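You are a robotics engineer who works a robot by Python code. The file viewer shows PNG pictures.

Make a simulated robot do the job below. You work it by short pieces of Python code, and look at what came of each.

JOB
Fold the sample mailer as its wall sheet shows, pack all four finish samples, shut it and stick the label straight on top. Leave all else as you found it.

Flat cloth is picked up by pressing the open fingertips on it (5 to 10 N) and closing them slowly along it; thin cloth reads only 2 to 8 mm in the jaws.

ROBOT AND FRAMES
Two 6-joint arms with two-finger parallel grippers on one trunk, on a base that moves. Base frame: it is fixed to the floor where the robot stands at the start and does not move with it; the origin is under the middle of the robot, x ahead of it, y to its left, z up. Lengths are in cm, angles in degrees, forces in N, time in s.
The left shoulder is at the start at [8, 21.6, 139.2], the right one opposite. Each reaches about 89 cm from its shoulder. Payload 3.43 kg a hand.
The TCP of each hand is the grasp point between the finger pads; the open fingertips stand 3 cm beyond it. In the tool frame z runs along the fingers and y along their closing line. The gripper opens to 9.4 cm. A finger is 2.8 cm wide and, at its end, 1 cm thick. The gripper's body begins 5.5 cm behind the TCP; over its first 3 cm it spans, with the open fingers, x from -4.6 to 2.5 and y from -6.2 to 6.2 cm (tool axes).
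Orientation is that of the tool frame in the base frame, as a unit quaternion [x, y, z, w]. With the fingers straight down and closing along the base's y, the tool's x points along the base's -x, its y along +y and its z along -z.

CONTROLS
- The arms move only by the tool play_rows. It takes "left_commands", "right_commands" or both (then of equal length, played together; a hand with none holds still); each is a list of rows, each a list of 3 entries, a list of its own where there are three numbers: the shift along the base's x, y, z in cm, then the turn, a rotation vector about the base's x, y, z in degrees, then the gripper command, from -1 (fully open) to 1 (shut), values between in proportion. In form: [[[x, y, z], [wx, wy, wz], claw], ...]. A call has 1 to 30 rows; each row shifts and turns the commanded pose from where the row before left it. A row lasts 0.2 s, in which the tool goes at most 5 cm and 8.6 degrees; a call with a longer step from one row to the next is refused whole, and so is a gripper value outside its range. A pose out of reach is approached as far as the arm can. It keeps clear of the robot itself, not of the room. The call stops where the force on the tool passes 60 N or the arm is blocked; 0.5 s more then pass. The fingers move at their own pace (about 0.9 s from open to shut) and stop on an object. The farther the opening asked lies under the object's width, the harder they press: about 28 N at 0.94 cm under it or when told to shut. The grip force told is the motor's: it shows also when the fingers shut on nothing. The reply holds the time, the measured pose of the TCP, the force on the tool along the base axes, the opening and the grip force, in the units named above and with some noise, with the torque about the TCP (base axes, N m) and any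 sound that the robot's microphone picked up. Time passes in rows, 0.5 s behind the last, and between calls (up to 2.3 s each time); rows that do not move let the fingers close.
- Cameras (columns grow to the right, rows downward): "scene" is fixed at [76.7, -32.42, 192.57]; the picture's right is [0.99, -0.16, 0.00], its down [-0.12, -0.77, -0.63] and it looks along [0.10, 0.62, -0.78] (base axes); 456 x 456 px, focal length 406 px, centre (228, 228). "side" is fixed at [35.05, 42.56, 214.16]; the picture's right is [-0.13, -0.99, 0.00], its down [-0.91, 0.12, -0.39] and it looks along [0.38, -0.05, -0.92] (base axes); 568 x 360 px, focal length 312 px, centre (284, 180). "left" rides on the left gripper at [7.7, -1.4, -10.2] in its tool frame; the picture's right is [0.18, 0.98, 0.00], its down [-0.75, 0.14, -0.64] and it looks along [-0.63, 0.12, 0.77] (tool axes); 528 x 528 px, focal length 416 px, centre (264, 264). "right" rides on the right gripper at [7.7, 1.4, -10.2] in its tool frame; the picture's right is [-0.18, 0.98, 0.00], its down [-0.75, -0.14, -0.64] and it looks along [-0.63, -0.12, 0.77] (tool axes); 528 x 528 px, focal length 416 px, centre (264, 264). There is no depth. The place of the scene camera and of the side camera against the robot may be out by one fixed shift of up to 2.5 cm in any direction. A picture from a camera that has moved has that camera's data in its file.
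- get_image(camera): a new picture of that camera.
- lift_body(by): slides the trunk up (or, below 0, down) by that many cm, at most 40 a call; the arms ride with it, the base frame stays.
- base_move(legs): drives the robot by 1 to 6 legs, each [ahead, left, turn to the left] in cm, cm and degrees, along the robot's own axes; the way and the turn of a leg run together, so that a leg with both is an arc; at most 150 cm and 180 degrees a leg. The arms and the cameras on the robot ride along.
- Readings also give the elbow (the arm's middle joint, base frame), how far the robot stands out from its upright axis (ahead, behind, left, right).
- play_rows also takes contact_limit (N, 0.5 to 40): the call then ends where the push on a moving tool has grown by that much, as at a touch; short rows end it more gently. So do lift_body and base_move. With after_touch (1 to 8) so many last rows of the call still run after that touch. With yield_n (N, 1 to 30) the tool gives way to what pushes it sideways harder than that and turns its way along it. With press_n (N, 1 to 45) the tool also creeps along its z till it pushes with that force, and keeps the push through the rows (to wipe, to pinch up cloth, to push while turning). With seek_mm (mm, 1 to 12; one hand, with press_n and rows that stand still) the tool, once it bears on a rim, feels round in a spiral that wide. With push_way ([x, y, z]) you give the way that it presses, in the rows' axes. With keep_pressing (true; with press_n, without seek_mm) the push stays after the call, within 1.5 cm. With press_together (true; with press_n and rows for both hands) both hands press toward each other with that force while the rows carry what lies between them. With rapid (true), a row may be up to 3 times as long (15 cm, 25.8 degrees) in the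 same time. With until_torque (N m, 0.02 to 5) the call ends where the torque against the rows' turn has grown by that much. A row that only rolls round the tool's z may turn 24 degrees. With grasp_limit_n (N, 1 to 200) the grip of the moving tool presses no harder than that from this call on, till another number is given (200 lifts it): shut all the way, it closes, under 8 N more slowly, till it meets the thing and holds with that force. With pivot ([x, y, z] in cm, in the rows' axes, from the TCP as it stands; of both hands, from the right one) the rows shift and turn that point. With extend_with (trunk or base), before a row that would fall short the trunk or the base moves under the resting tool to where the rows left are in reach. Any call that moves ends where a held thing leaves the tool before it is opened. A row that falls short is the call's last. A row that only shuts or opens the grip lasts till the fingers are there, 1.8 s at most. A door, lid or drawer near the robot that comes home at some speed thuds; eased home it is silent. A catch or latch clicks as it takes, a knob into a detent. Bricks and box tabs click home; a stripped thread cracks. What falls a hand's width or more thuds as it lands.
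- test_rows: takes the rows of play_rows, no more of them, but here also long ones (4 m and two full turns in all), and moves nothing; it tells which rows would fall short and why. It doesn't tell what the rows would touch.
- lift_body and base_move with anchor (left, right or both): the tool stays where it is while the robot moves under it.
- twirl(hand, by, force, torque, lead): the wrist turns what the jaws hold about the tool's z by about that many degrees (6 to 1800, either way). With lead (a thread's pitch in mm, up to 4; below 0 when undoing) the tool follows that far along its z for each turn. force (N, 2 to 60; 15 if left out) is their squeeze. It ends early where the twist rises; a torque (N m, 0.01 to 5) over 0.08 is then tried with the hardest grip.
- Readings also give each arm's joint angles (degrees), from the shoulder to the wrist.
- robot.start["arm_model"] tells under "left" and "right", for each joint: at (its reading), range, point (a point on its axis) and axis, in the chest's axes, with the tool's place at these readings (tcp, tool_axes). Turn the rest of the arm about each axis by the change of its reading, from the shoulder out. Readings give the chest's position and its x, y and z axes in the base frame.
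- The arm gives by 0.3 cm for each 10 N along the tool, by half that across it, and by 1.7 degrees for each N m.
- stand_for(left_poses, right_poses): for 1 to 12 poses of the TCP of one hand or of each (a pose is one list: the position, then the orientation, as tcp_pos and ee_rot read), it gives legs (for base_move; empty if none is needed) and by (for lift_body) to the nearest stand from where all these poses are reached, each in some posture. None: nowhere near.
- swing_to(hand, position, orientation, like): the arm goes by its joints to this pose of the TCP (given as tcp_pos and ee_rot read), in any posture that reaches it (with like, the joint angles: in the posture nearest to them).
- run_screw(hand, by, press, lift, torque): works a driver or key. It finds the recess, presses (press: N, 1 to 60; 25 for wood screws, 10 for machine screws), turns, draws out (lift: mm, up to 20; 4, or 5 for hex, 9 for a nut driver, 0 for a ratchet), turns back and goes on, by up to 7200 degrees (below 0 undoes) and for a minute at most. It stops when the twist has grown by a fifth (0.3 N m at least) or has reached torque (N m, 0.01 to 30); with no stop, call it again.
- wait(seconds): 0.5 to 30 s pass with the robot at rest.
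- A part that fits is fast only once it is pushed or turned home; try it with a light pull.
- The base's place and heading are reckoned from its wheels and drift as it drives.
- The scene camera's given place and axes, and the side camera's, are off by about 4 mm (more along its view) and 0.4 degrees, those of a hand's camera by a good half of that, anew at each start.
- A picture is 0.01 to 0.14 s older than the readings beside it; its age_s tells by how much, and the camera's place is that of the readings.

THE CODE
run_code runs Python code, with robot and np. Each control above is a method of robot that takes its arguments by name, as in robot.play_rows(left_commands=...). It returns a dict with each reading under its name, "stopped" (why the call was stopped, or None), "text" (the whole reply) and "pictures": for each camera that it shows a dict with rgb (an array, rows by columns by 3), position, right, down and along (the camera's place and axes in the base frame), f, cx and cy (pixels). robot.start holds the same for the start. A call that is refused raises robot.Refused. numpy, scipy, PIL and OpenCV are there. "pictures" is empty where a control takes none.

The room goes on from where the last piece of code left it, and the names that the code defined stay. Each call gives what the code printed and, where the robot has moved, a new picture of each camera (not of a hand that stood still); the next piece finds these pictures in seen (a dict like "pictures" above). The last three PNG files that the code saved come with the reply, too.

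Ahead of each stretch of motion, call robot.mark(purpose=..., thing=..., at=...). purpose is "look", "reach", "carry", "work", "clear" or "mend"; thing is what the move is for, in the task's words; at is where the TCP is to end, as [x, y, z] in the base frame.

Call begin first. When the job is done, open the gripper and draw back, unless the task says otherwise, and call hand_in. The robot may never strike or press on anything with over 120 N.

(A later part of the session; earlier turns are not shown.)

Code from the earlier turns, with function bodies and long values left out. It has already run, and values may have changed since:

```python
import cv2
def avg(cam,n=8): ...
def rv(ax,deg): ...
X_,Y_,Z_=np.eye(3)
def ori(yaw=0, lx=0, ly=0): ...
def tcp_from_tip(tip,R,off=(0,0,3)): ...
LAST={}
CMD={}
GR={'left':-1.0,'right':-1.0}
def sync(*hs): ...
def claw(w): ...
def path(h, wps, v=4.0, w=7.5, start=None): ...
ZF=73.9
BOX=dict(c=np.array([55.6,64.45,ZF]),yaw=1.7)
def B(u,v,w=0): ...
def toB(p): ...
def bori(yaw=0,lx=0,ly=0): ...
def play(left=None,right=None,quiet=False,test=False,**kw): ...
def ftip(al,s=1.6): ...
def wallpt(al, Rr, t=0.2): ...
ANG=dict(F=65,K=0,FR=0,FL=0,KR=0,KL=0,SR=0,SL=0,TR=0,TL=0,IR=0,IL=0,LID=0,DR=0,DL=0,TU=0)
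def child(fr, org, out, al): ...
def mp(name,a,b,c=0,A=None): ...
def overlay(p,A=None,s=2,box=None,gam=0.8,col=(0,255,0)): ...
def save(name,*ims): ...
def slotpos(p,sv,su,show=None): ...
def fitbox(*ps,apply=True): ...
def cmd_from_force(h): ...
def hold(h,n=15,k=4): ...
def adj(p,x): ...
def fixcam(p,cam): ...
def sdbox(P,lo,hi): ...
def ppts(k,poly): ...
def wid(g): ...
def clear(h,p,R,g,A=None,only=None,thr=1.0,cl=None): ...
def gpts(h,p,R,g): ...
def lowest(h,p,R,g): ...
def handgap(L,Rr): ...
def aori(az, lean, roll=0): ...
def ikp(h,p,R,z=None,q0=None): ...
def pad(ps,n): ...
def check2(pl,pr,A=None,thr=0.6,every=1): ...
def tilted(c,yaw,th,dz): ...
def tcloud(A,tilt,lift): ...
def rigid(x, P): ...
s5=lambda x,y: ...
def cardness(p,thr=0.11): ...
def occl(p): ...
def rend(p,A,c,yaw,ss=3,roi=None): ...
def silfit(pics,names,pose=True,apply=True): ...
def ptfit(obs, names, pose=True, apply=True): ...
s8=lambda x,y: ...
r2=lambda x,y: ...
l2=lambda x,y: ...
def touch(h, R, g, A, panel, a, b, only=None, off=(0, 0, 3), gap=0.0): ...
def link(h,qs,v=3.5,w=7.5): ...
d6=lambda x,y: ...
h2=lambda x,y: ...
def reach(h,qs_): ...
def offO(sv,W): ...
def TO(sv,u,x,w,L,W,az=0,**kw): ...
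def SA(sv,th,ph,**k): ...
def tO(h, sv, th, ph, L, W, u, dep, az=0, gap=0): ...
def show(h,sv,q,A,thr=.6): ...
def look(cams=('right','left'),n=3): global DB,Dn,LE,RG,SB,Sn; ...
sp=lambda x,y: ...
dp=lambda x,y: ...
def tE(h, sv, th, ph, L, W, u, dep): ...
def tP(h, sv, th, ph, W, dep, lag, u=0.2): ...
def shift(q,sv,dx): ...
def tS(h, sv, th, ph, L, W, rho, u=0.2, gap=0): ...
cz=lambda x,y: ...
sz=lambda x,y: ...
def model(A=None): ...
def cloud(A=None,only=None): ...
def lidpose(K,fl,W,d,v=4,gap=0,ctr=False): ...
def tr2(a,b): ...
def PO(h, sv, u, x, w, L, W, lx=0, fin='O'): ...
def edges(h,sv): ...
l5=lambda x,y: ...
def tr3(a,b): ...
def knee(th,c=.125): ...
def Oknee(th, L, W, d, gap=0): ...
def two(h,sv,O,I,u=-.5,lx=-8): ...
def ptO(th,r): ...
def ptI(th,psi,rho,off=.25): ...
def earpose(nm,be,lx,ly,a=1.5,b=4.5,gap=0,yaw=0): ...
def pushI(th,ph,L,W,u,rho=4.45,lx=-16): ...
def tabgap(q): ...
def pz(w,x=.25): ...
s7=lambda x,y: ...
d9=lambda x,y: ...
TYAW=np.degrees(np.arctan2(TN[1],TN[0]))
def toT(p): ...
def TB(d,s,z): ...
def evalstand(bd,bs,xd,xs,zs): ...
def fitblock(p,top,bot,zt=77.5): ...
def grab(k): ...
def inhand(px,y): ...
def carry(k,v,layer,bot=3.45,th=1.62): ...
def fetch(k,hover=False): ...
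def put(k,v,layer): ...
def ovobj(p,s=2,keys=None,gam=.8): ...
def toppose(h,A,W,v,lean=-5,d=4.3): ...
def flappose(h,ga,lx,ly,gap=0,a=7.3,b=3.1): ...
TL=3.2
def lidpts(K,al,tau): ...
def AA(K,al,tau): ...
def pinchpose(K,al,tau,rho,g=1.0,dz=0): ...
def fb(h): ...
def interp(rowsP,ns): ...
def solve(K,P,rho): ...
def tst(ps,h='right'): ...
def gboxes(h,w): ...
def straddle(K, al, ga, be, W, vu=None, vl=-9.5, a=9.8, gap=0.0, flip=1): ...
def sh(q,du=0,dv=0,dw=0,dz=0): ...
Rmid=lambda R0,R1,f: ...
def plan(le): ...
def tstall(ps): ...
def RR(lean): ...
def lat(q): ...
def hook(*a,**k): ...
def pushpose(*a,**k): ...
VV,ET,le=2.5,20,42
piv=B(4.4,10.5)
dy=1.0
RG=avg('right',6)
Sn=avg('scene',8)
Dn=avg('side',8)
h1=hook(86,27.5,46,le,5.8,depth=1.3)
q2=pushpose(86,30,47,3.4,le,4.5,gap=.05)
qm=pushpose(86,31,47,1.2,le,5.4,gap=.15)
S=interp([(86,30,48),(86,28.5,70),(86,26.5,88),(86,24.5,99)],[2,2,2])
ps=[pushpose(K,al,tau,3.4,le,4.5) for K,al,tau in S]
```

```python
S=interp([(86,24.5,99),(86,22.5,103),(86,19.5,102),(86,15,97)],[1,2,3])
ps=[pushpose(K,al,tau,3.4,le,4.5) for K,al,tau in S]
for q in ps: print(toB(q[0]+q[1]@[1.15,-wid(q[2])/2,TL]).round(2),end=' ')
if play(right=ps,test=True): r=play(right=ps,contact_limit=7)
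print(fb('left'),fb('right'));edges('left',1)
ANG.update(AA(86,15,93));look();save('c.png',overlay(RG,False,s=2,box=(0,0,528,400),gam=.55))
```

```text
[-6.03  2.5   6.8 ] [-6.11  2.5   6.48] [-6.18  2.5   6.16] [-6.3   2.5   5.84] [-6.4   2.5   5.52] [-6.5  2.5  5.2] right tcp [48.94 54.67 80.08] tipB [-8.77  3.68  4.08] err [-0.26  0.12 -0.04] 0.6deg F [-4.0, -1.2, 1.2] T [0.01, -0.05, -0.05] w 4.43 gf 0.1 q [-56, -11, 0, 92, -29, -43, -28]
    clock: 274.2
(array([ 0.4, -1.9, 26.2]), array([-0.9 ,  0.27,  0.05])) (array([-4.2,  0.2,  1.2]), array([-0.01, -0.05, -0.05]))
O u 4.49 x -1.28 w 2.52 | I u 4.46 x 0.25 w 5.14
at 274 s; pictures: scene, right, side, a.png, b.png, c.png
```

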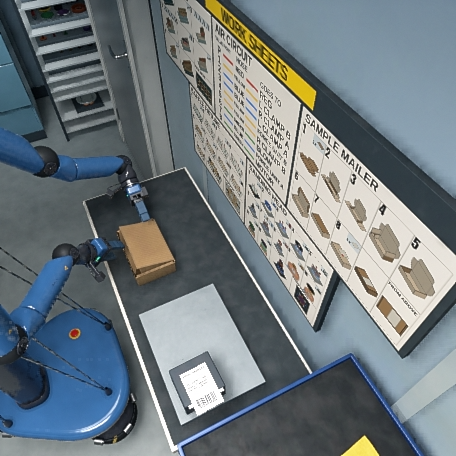

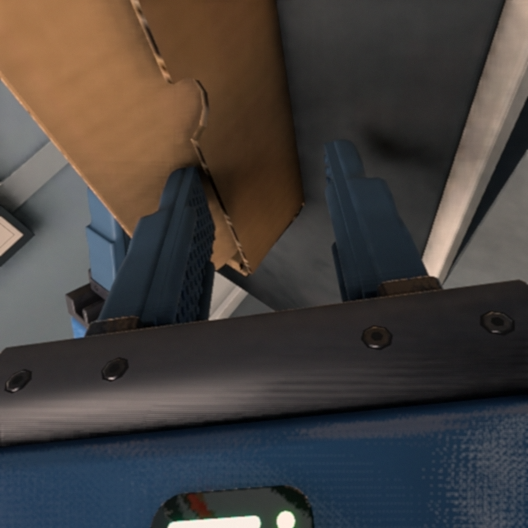

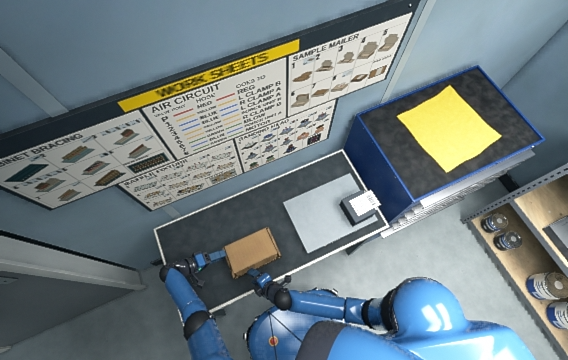

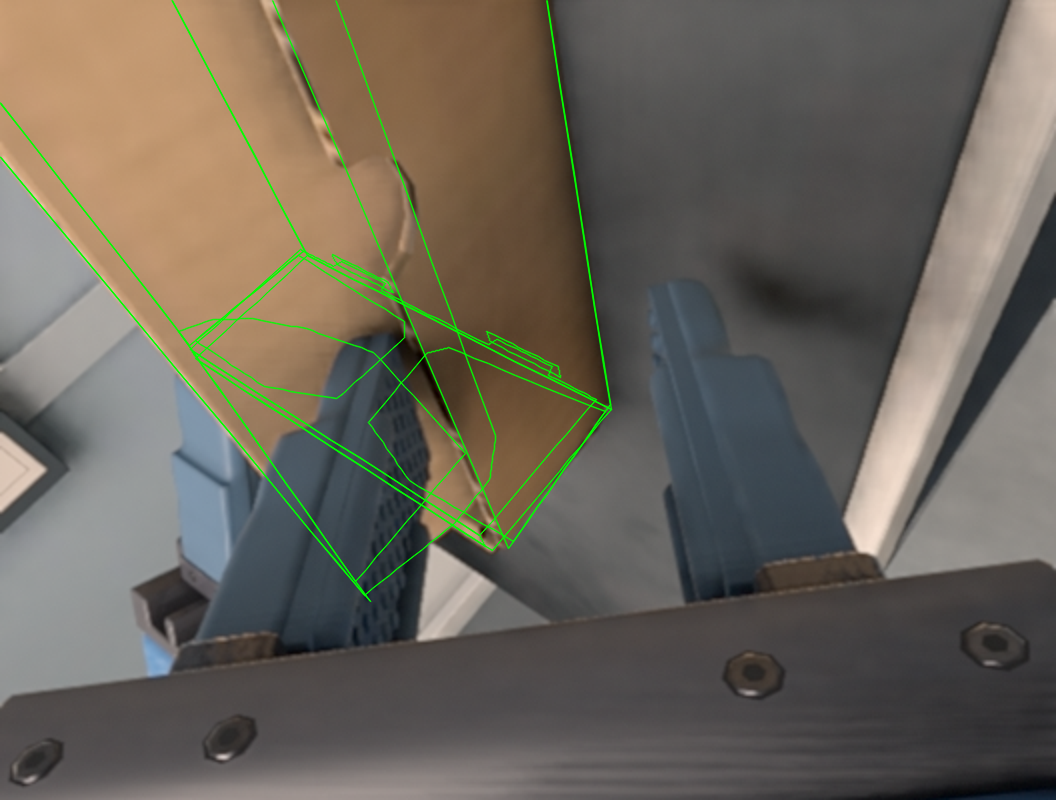

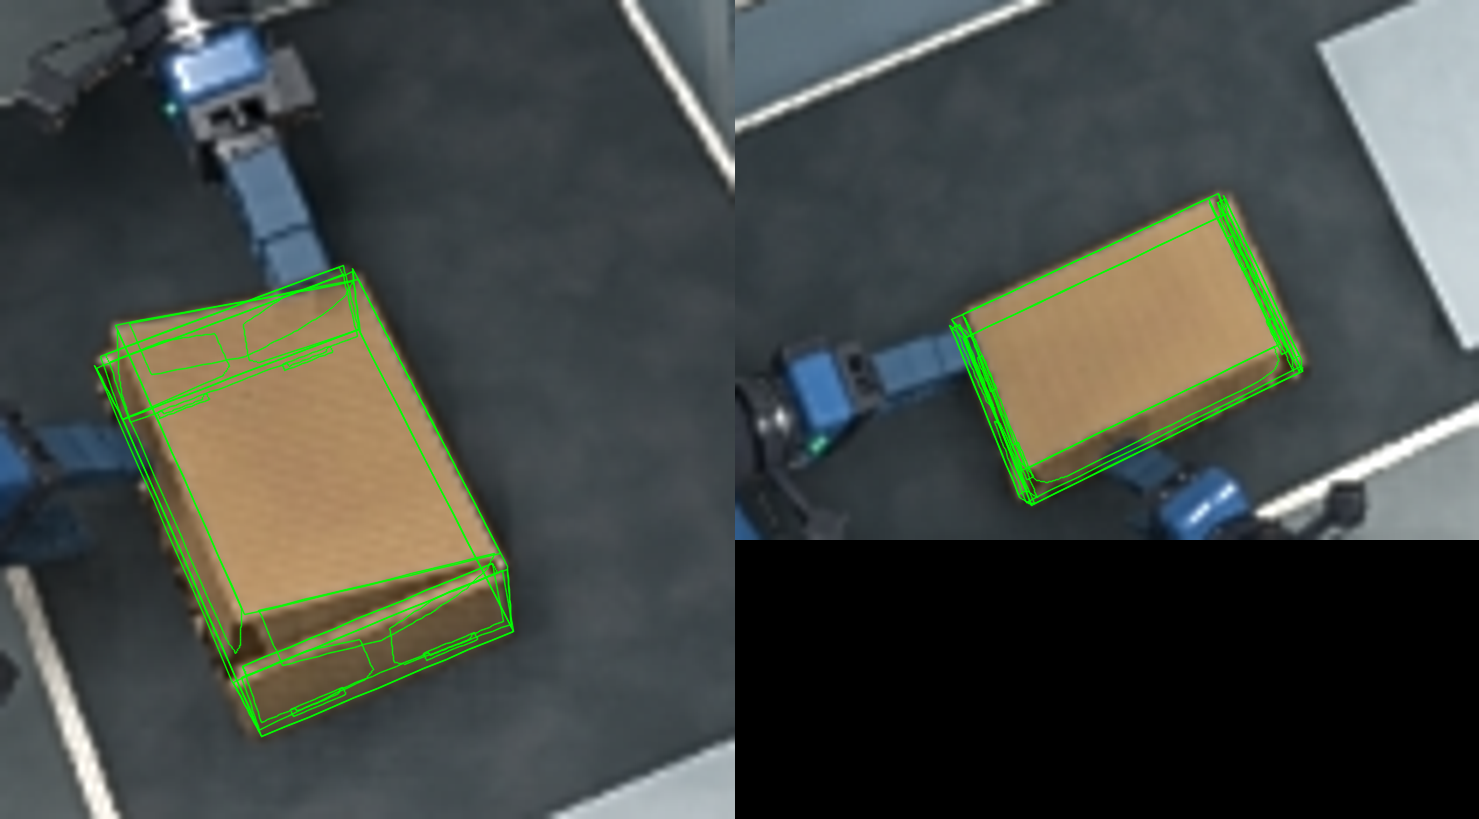

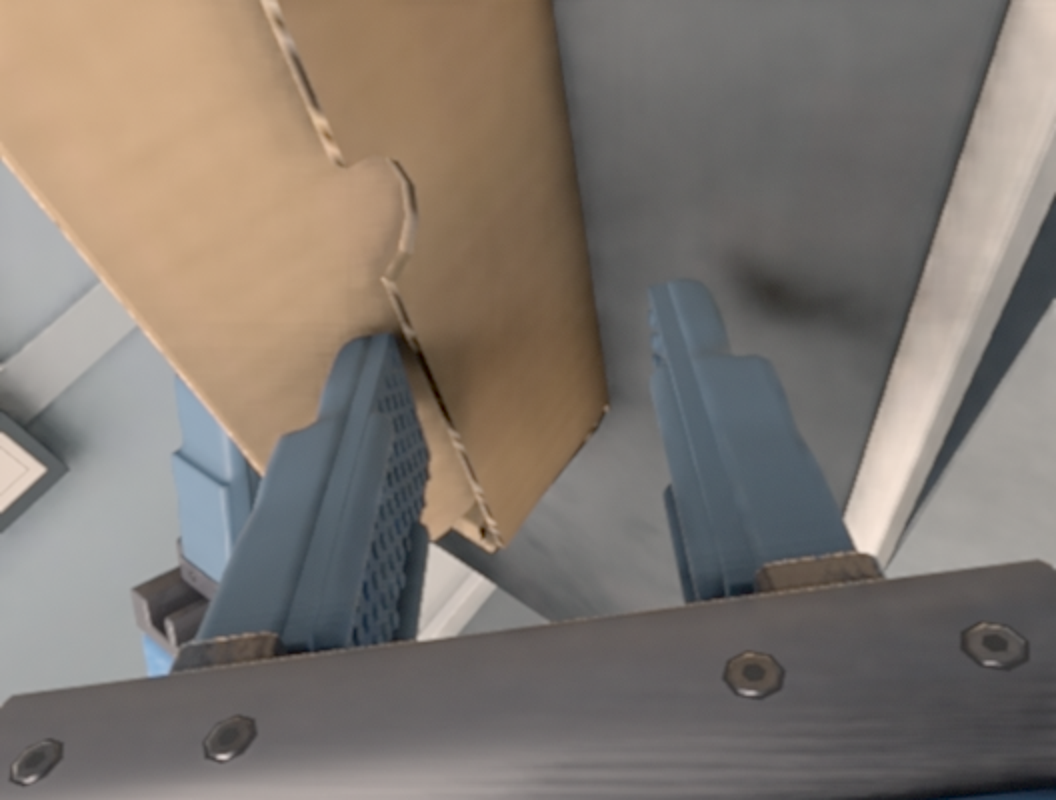

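```python
p0,R0_=CMD['right']
def at(u,w,W,v=VV): return (B(u,v,w)-R0_@np.array([1.15,-W/2,TL]),R0_,claw(W))
wps=[(*at(-7.2,5.6,4.5),dict(v=.8)),(*at(-7.3,8.6,2.5),dict(v=1.6)),(*at(-5.6,10.0,.6),dict(v=1.6)),(*at(-3.9,9.0,.6),dict(v=1.6))]
ps=path('right',wps)
print([[c for c in clear('right',*q,A=AA(86,16,90),thr=.6)][:1] for q in ps])
dn=path('right',[(*at(-4.2,5.3,.6),dict(v=.6))],start=ps[-1])
robot.mark(purpose='work',thing='mailer: press the lid shut',at=[float(x) for x in dn[-1][0]])
if play(right=ps+dn,test=True):
    r=play(right=ps)
    print(fb('right'))
    Sn=avg('scene',3);save('c.png',overlay(Sn,AA(86,15,90),s=7,box=SB,gam=1),overlay(avg('right',2),AA(86,15,90),s=2,box=(0,0,528,400),gam=.7))
```

```text
[[(0.06, 'TU', 'fmt')], [(0.36, 'TU', 'fmt')], [], [], [], [], [], [(0.11, 'TU', 'fpt')], [(-0.21, 'LID', 'fpt')]]
right tcp [52.6  55.73 85.32] tipB [-4.98  3.53  9.31] err [-0.44 -0.13  0.09] 0.4deg F [-6.9, -1.6, 4.4] T [-0.03, 0.15, 0.0] w 0.69 gf 1.2 q [-50, -9, 0, 100, -19, -49, -42]
    clock: 276.2
(array([-7. ,  0.7,  4.4]), array([0.02, 0.15, 0.  ]))
at 276 s; pictures: scene, right, side, c.png
```

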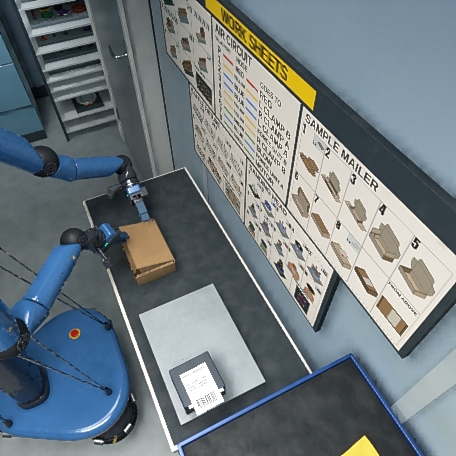

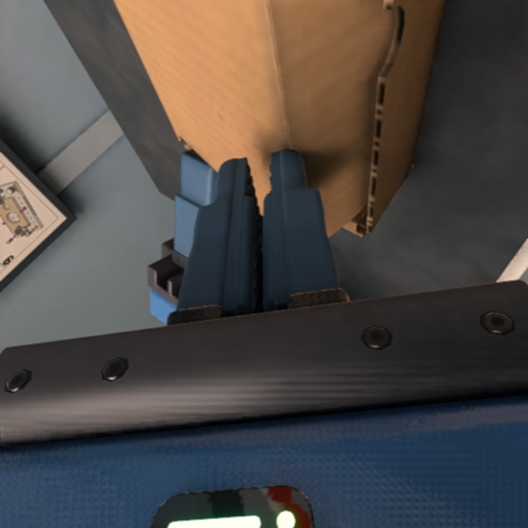

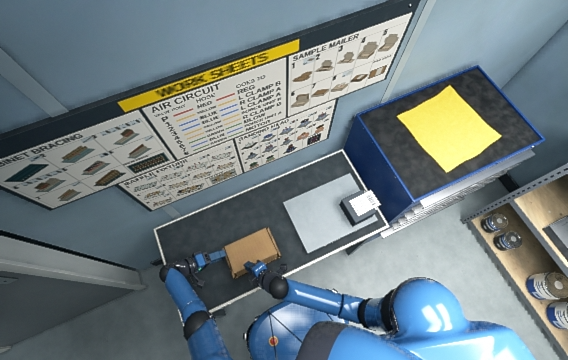

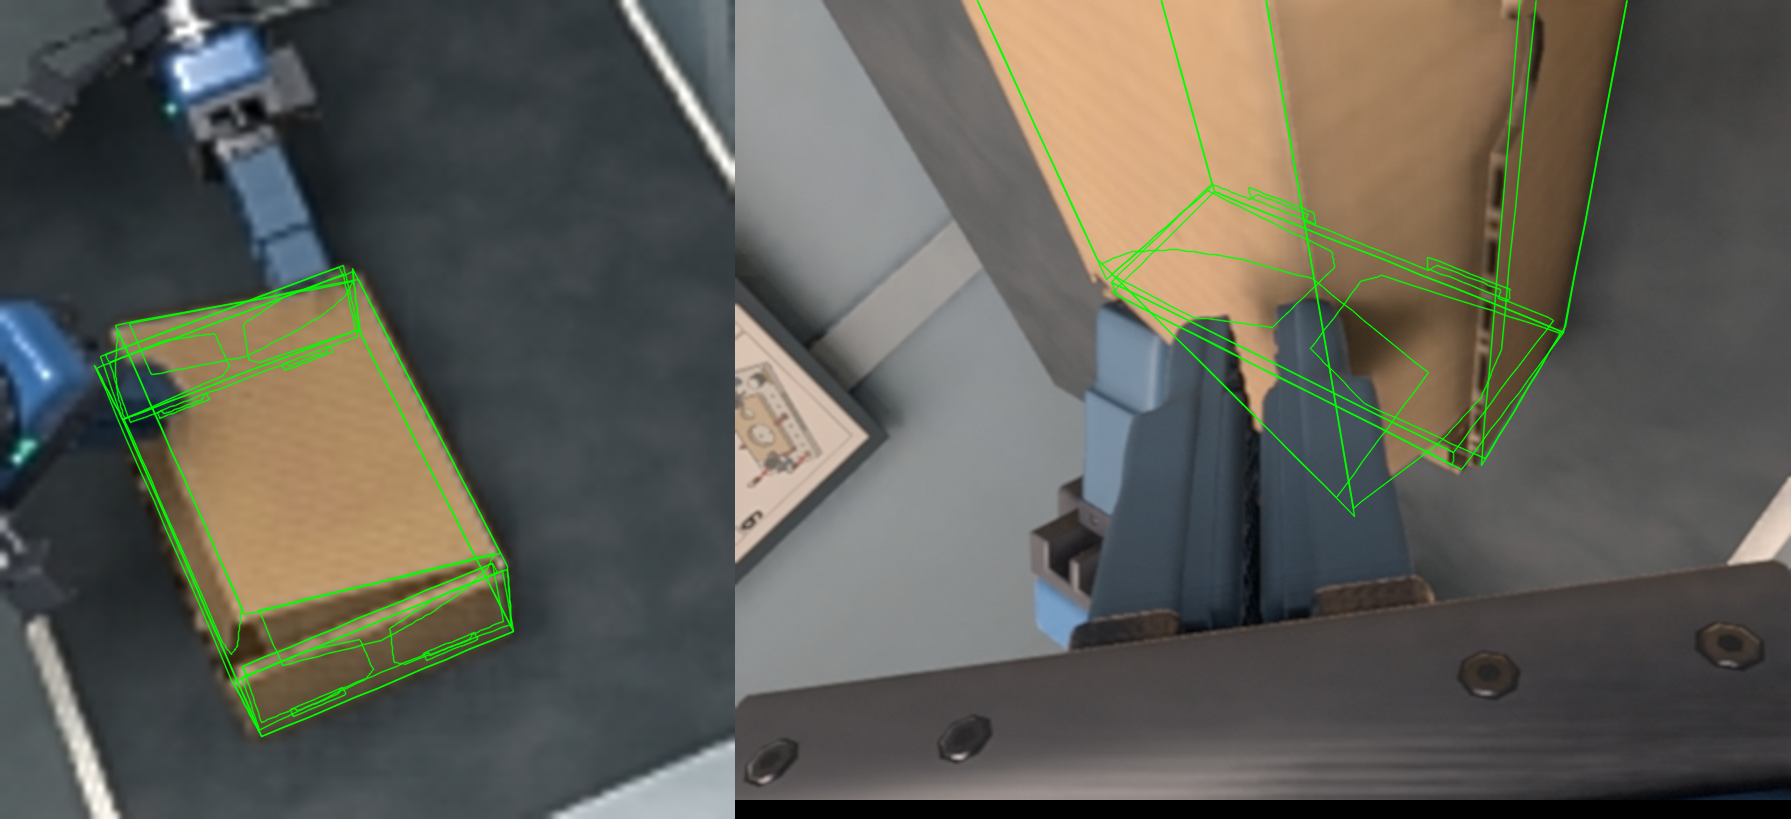

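```python
ps=path('right',[(*at(-4.1,10.0,.6),dict(v=1.1)),(*at(-2.2,9.6,.6),dict(v=1.1))])
dn=path('right',[(*at(-2.45,7.6,.6),dict(v=.7)),(*at(-2.6,5.55,.6),dict(v=.55))],start=ps[-1])
print([[c for c in clear('right',*q,A=AA(86,15,90),thr=.8)][:1] for q in ps],lowest('right',*dn[-1]))
if play(right=ps+dn,test=True):
    r=play(right=ps+dn,contact_limit=14)
print(fb('left'),fb('right'))
ANG.update(AA(86,0,83));look();save('c.png',overlay(RG,False,s=2,box=(0,0,528,400),gam=.55))
```

```text
[[(0.72, 'LID', 'fpt')], [(0.77, 'LID', 'fpt')], []] {'fp': 4.8, 'fm': 5.9, 'body': 6.9, 'cam': 9.3}
right tcp [54.14 56.26 81.96] tipB [-3.33  3.53  5.97] err [-0.13 -0.02  0.18] 0.4deg F [-0.1, -0.4, 5.4] T [0.0, -0.04, -0.03] w 0.57 gf 0.1 q [-48, -6, 0, 91, -20, -43, -41]
    clock: 279.4
(array([ 0.3, -1. , 26.3]), array([-0.89,  0.26, -0.01])) (array([-0.2, -0.3,  5.4]), array([-0.01, -0.04, -0.03]))
at 279 s; pictures: scene, right, side, a.png, b.png, c.png
```

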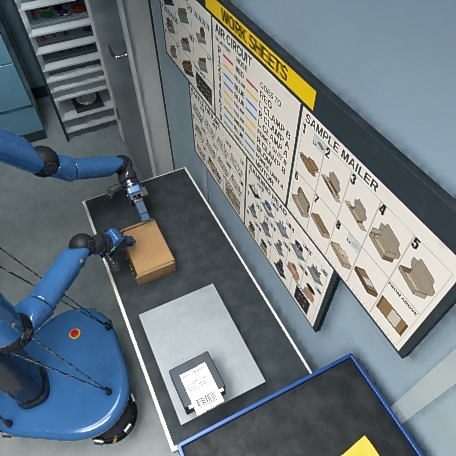

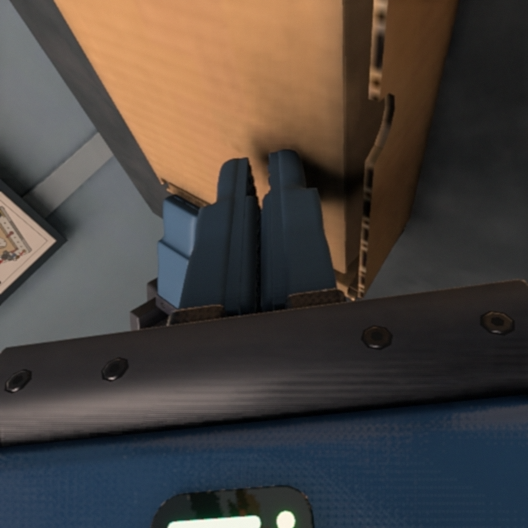

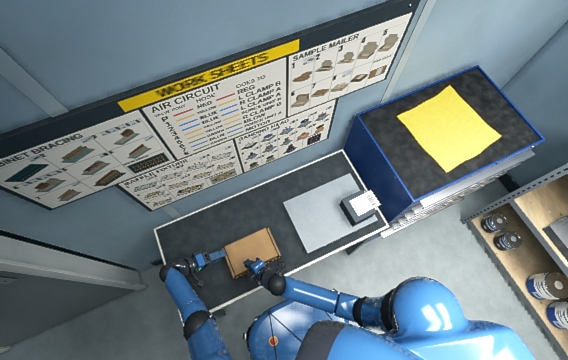

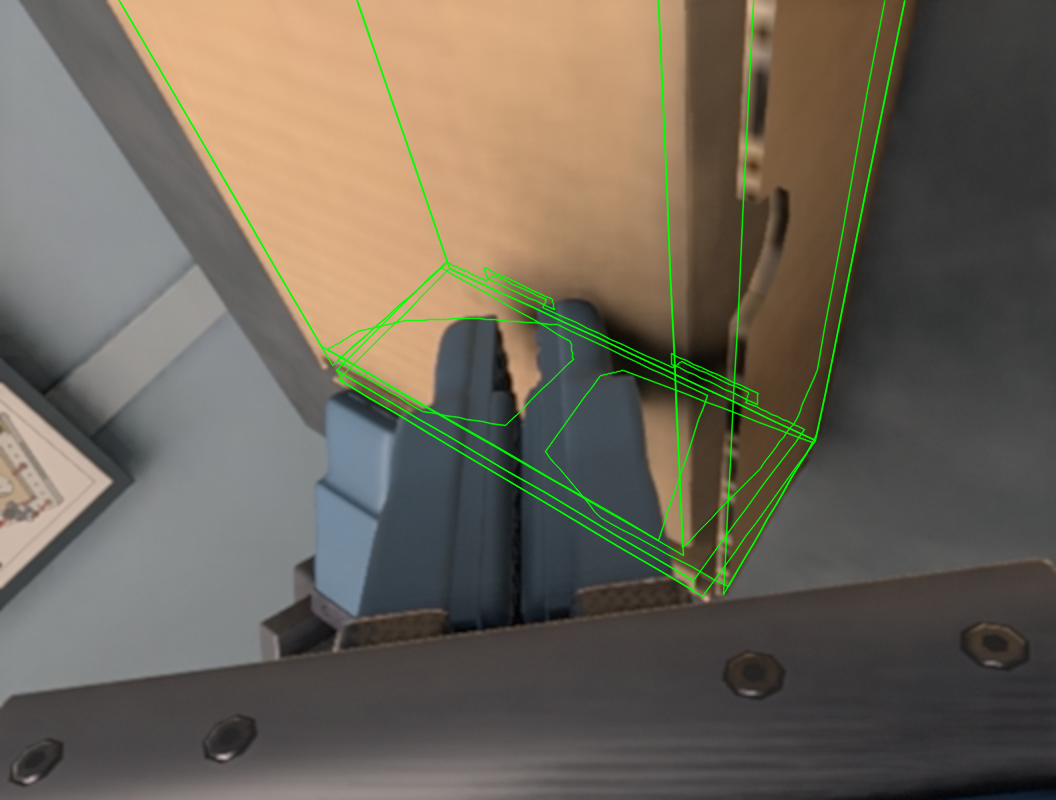

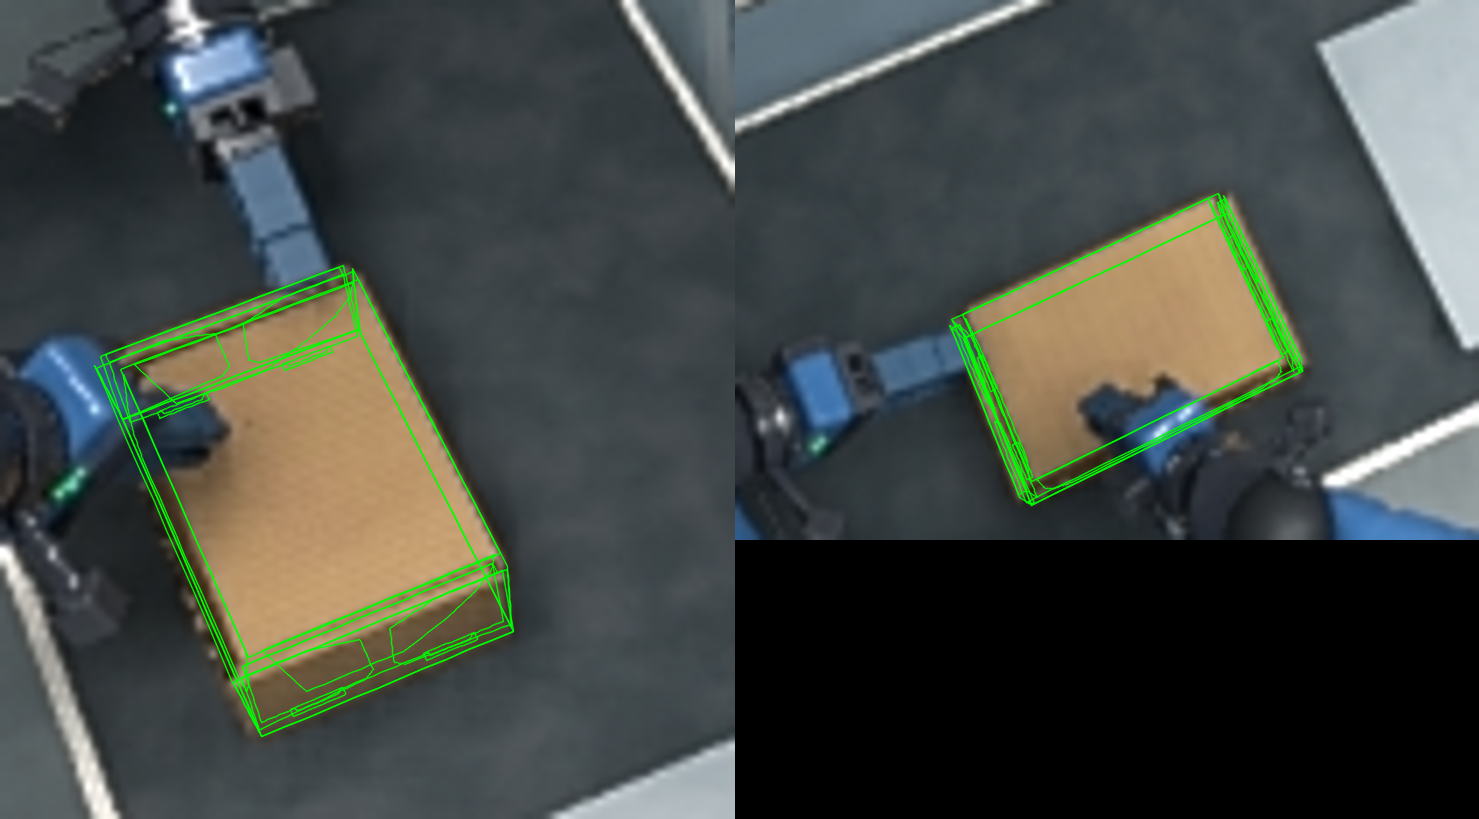

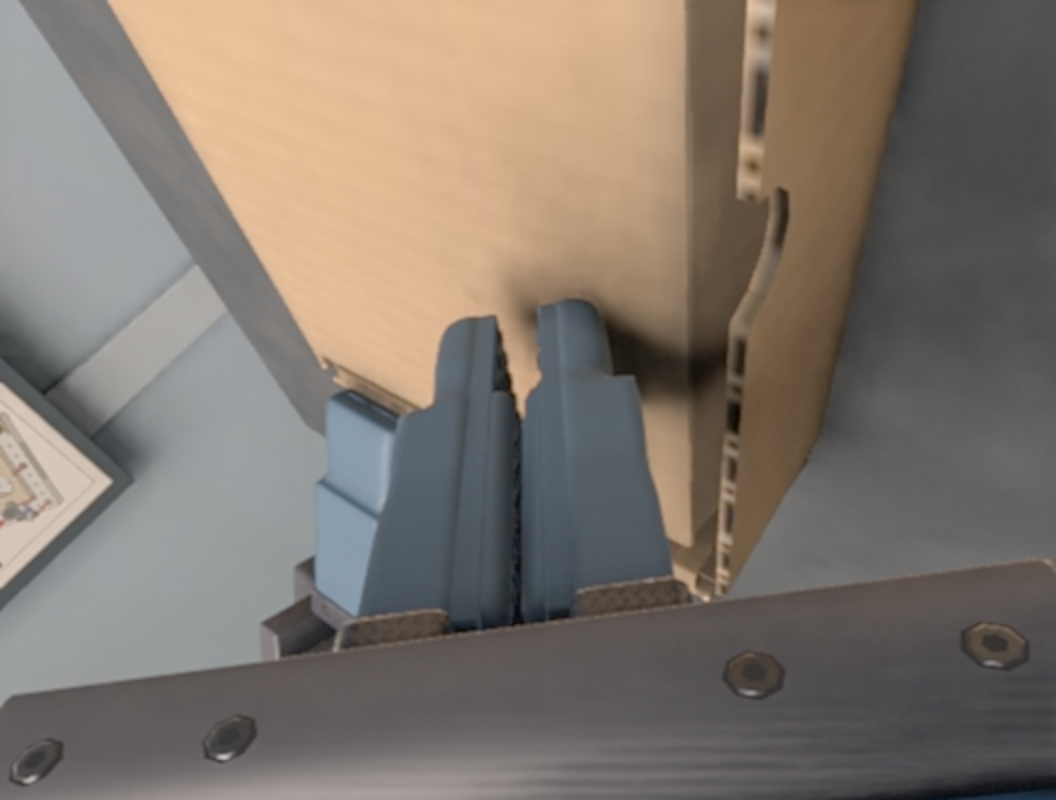

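```python
Sn=avg('scene',16);Dn=avg('side',16)
def rect(p,quad,W,H):
    M=cv2.getPerspectiveTransform(np.float32(quad),np.float32([[0,0],[W,0],[W,H],[0,H]]))
    return cv2.warpPerspective(np.asarray(p['rgb'],np.float32),M,(W,H),flags=cv2.INTER_CUBIC).clip(0,255).astype(np.uint8)
save('a.png',overlay(Sn,False,s=6,box=(280,110,456,360),gam=1))
save('b.png',overlay(Sn,False,s=12,box=(160,340,245,428),gam=1),overlay(Dn,False,s=14,box=(330,175,400,240),gam=1))
save('c.png',overlay(Dn,False,s=10,box=(280,10,425,110),gam=1))
```

```text
at 279 s; pictures: a.png, b.png, c.png
```

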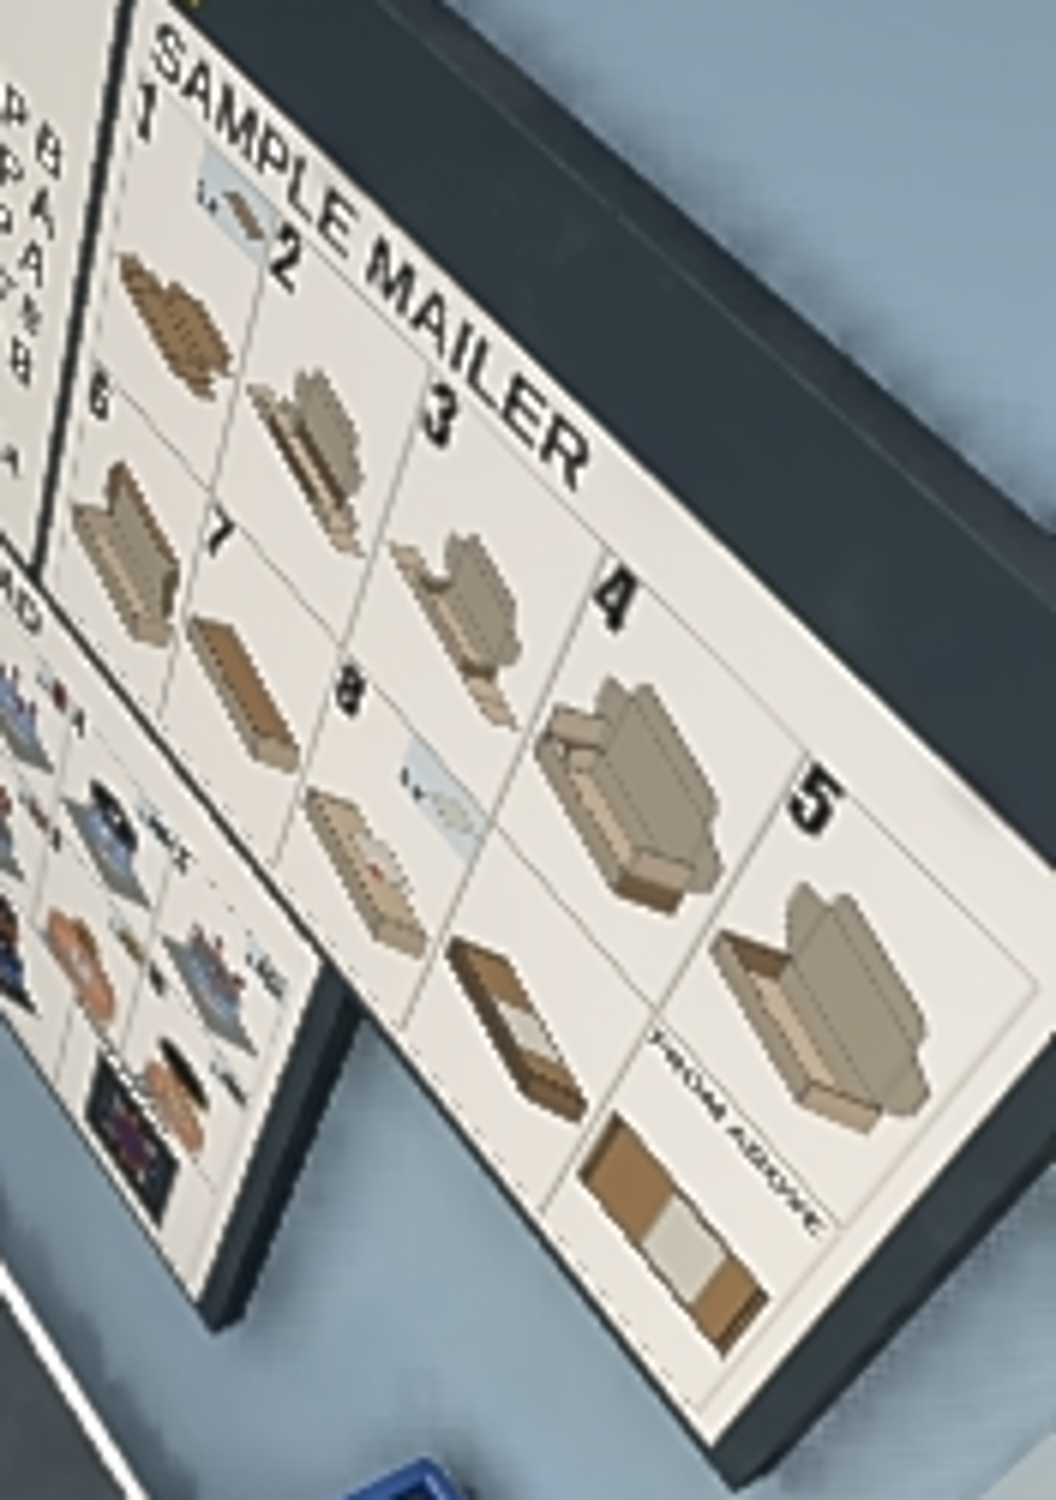

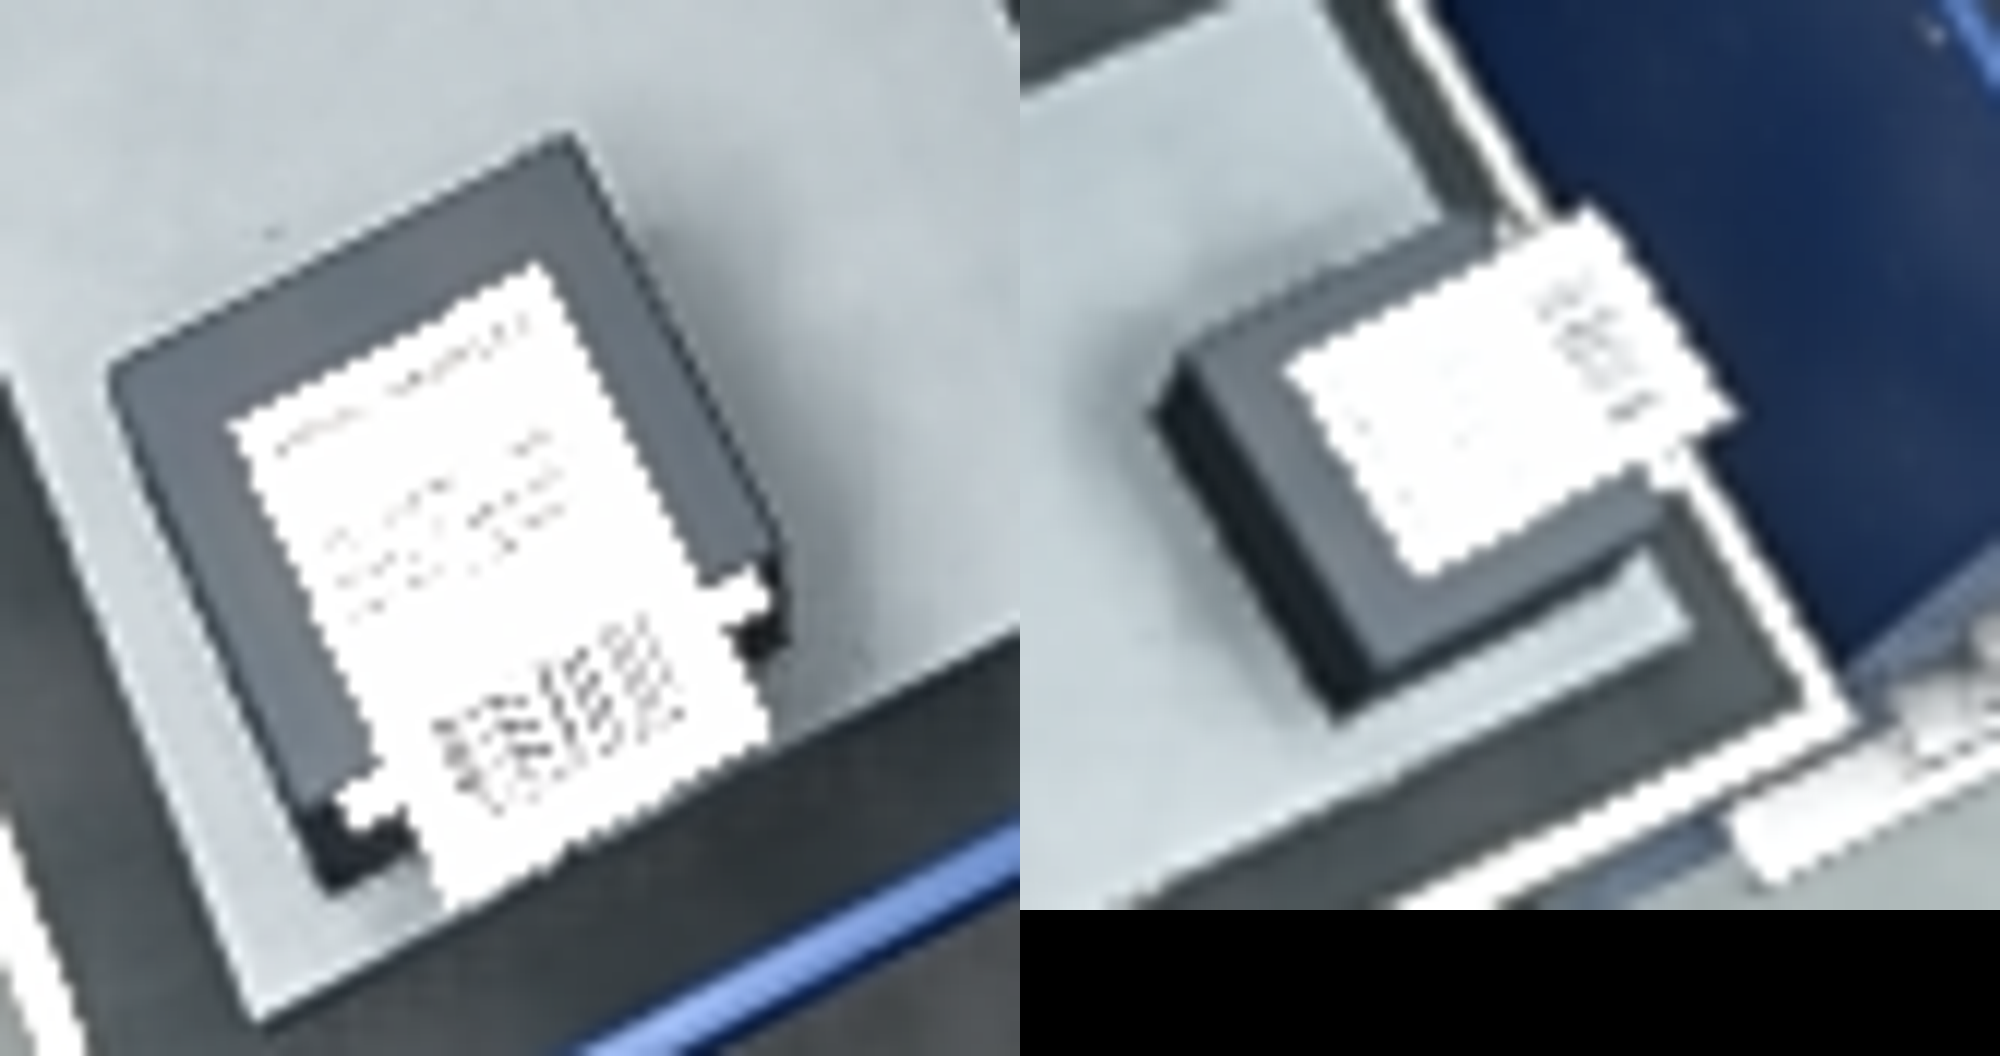

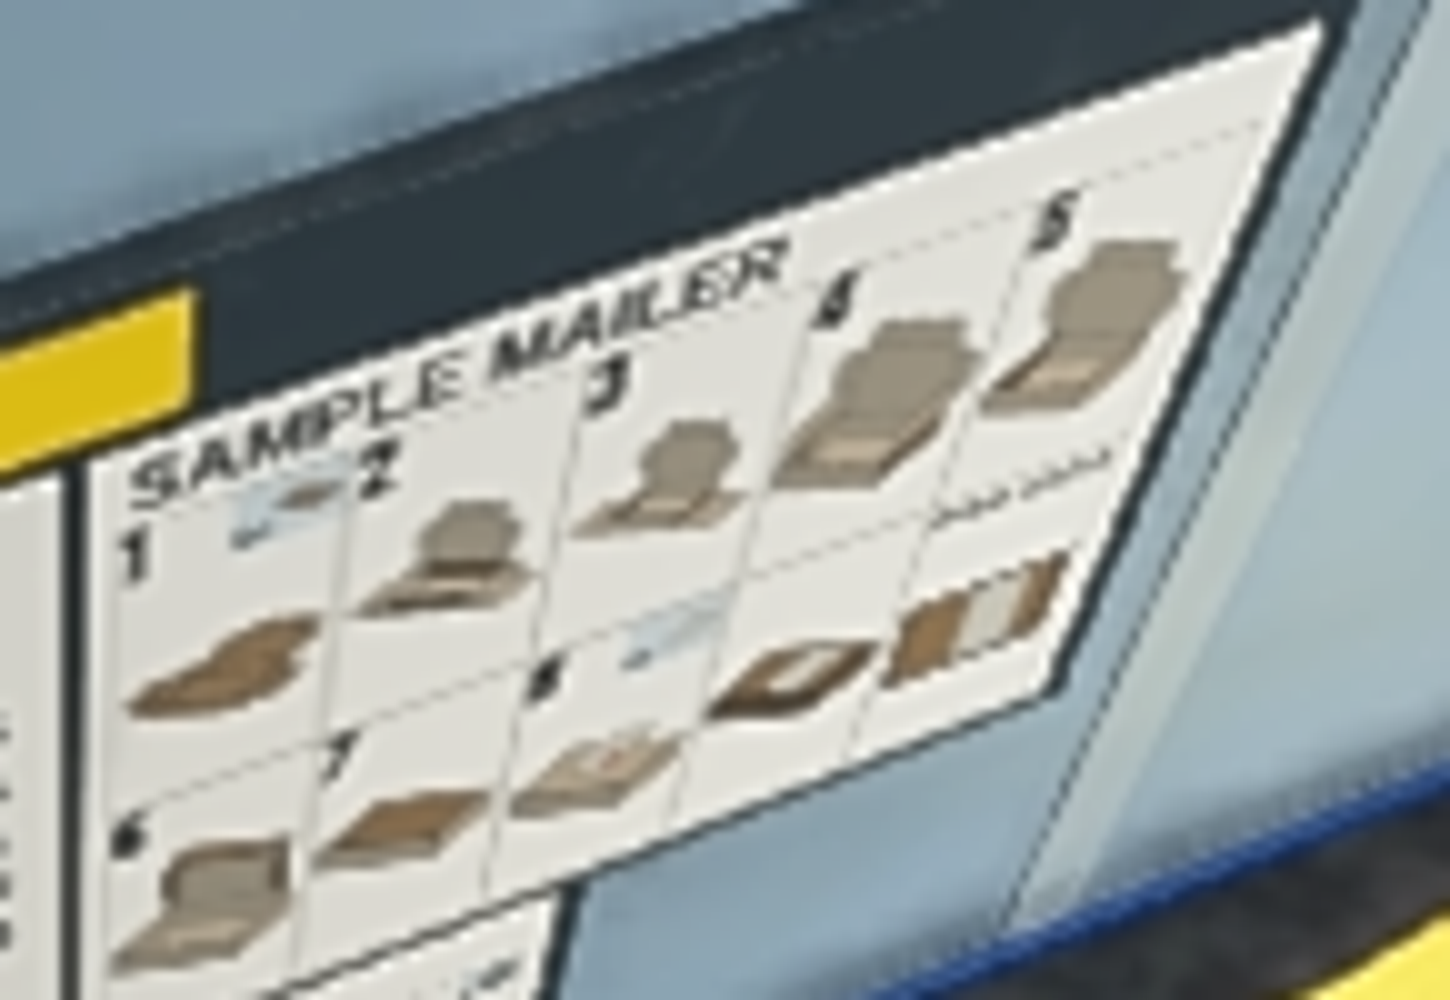

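```python
cr=lambda x,y:(280+x/6-.5,110+y/6-.5)
# rectify the sheet on the wall plane
Q=np.array([cr(617,1111),cr(771,1298),cr(724,1359),cr(578,1170)])
M=cv2.getPerspectiveTransform(np.float32(Q),np.float32([[200,200],[200+21.75*40,200],[200+21.75*40,200+13.35*40],[200,200+13.35*40]]))
im=cv2.warpPerspective(np.asarray(Sn['rgb'],np.float32),M,(1270,934),flags=cv2.INTER_CUBIC).clip(0,255).astype(np.uint8).copy()
prof=im[200+150:200+380].astype(float).mean((0,2));xs=np.arange(1270);d=np.gradient(prof)
print('label edges v', [round(10.875-(x-200)/40,2) for x in(300+np.argmax(d[300:700]),700+np.argmin(d[700:1000]))], 'box', [round(10.875-(x-200)/40,2) for x in(100+np.argmin(d[100:300]),1000+np.argmax(d[1000:1200]))])
for k in range(-10,11,2): cv2.line(im,(int(200+(10.875-k)*40),170),(int(200+(10.875-k)*40),190),(255,0,0),1);cv2.putText(im,str(k),(int(190+(10.875-k)*40),160),0,.5,(255,0,0),1)
save('a.png',im)
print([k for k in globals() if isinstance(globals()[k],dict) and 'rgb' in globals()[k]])
```

```text
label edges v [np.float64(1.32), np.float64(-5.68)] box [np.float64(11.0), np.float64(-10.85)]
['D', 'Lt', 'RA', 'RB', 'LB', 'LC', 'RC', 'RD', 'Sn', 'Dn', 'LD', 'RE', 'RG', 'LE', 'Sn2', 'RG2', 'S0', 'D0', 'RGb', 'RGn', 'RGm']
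at 279 s; pictures: a.png
```

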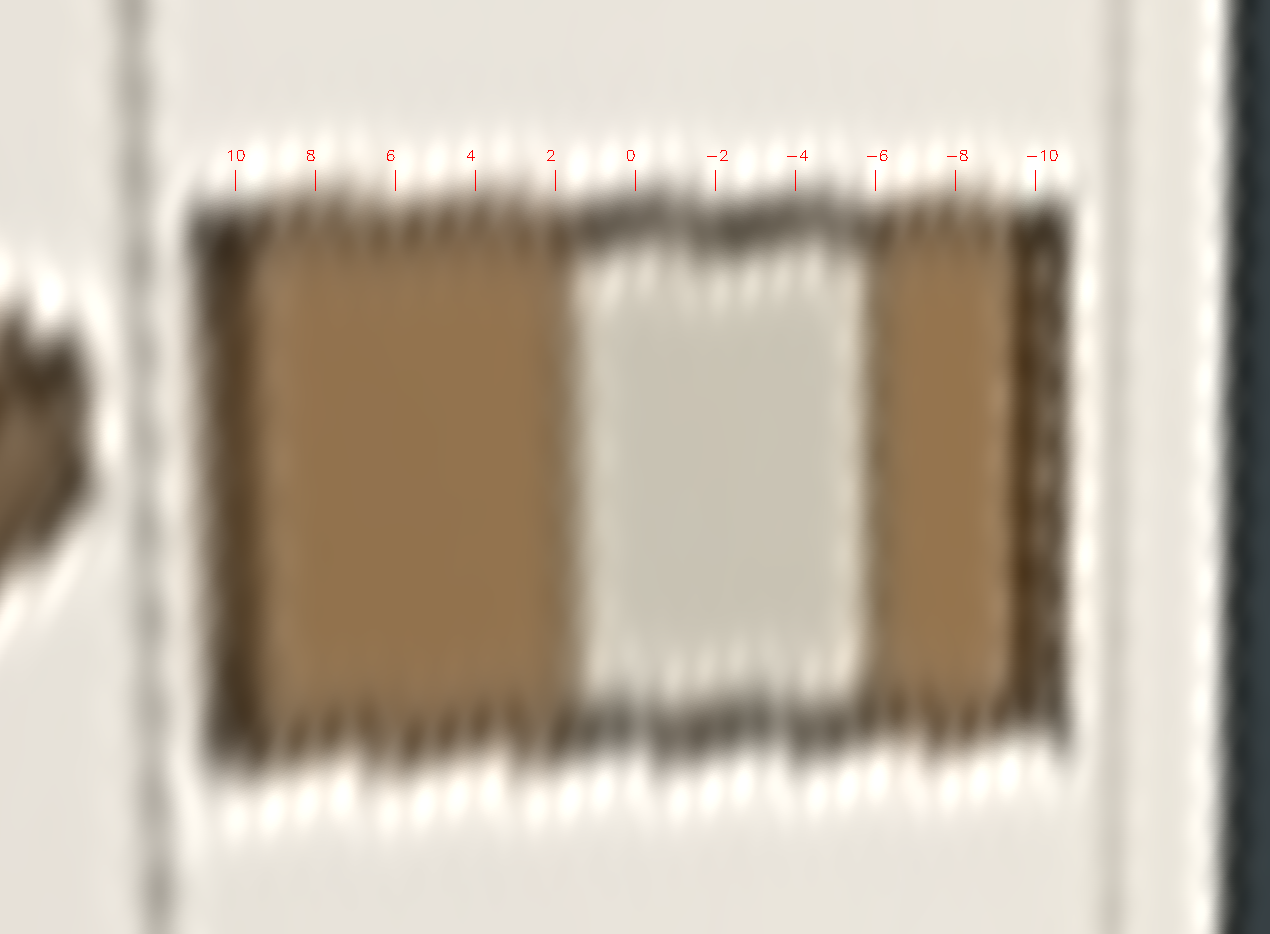

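```python
print(LAST['chest position'],LAST['robot x, y, heading'],TYAW,BOX)
Rl=rv(Z_,TYAW-90)@ori(0,0,-90);print((rv(Z_,-TYAW)@Rl).round(2))
pg=tcp_from_tip(TB(10.3,-61.7,83.2),Rl,(0,0,TL))
for nm,R in(('cam left',Rl),('cam right',Rl@rv(Z_,180))):
    for z in(139.2,132):
        for q0 in([-10,-20,0,100,0,20,-90],[-10,-20,0,100,0,20,90],[-10,-20,0,100,90,-20,0],[-10,-20,0,100,-90,-20,0]):
            print(nm,z,ikp('right',pg,R,z=z,q0=q0),'|',ikp('right',pg-7*R[:,2],R,z=z,q0=q0))
Rs=bori(0,0,-89)@rv(Z_,-11);print((rv(Z_,-BOX['yaw'])@Rs).round(2))
psk=tcp_from_tip(B(4.8,-3.9,7.4),Rs,(0,0,TL))
for z in(139.2,135,132,128): print(z,ikp('right',psk,Rs,z=z,q0=[0,0,0,70,90,-70,0]),ikp('right',psk,Rs,z=z,q0=[0,0,0,70,-90,70,180]))
```

```text
[17.01, 35.11, 139.07] [17.2, 35.4, 17.7] 17.81888891452278 {'c': array([59.89716172, 55.57250762, 73.9       ]), 'yaw': np.float64(18.81888891452278)}
[[ 0.  0.  1.]
 [ 1. -0. -0.]
 [ 0.  1. -0.]]
cam left 139.2 m37 [70, 7, 49, 101, -73, -35] | m25 [82, 4, 53, -86, 83, 147]
cam left 139.2 m27 [70, 7, 49, -79, 73, 145] | m25 [82, 4, 53, -86, 83, 147]
cam left 139.2 m37 [70, 7, 49, 101, -73, -35] | m25 [82, 4, 53, 94, -83, -33]
cam left 139.2 !15.0 m0 [35, -13, 83, -164, -10, -109] | !16.9 m0 [39, -20, 88, -164, -12, -109]
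cam left 132 m37 [70, 0, 74, 96, -71, -17] | m8 [82, -3, 77, -88, 82, 164]
cam left 132 m9 [70, 0, 74, -84, 71, 163] | m8 [82, -3, 77, -88, 82, 164]
cam left 132 m37 [70, 0, 74, 96, -71, -17] | m25 [82, -3, 77, 92, -82, -16]
cam left 132 !5.4 m0 [68, -4, 89, -99, 67, -172] | !5.8 m0 [81, -7, 92, -99, 79, -172]
cam right 139.2 m37 [70, 7, 49, -79, 73, -35] | m25 [82, 4, 54, -86, 83, -33]
cam right 139.2 m27 [70, 7, 49, 101, -73, 145] | m25 [82, 4, 54, 94, -83, 147]
cam right 139.2 m27 [70, 7, 49, 101, -73, 145] | m25 [82, 4, 54, 94, -83, 147]
cam right 139.2 !15.0 m0 [35, -13, 83, -164, -10, 71] | !16.9 m0 [39, -20, 88, -164, -12, 71]
cam right 132 m37 [70, 0, 74, -84, 71, -17] | m25 [82, -3, 77, -88, 82, -16]
cam right 132 m9 [70, 0, 74, 96, -71, 163] | m8 [82, -3, 77, 92, -82, 164]
cam right 132 m9 [70, 0, 74, 96, -71, 163] | m8 [82, -3, 77, 92, -82, 164]
cam right 132 m37 [70, 0, 74, -84, 71, -17] | m25 [82, -3, 77, -88, 82, -16]
[[-0.98 -0.19  0.  ]
 [-0.    0.02  1.  ]
 [-0.19  0.98 -0.02]]
139.2 !3.0 m10 [-1, 32, 12, 88, -83, -57] !3.0 m10 [-1, 32, 12, -92, 83, 123]
135 !0.7 m10 [-1, 34, 12, 89, -88, -55] !0.7 m10 [-1, 34, 12, -91, 88, 125]
132 m25 [-1, 25, 35, 89, -90, -41] m25 [-1, 25, 35, -91, 90, 139]
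128 m25 [-1, 19, 53, 89, -90, -29] m21 [-1, 19, 53, -91, 90, 151]
at 279 s; pictures: none, as the robot has not moved
```

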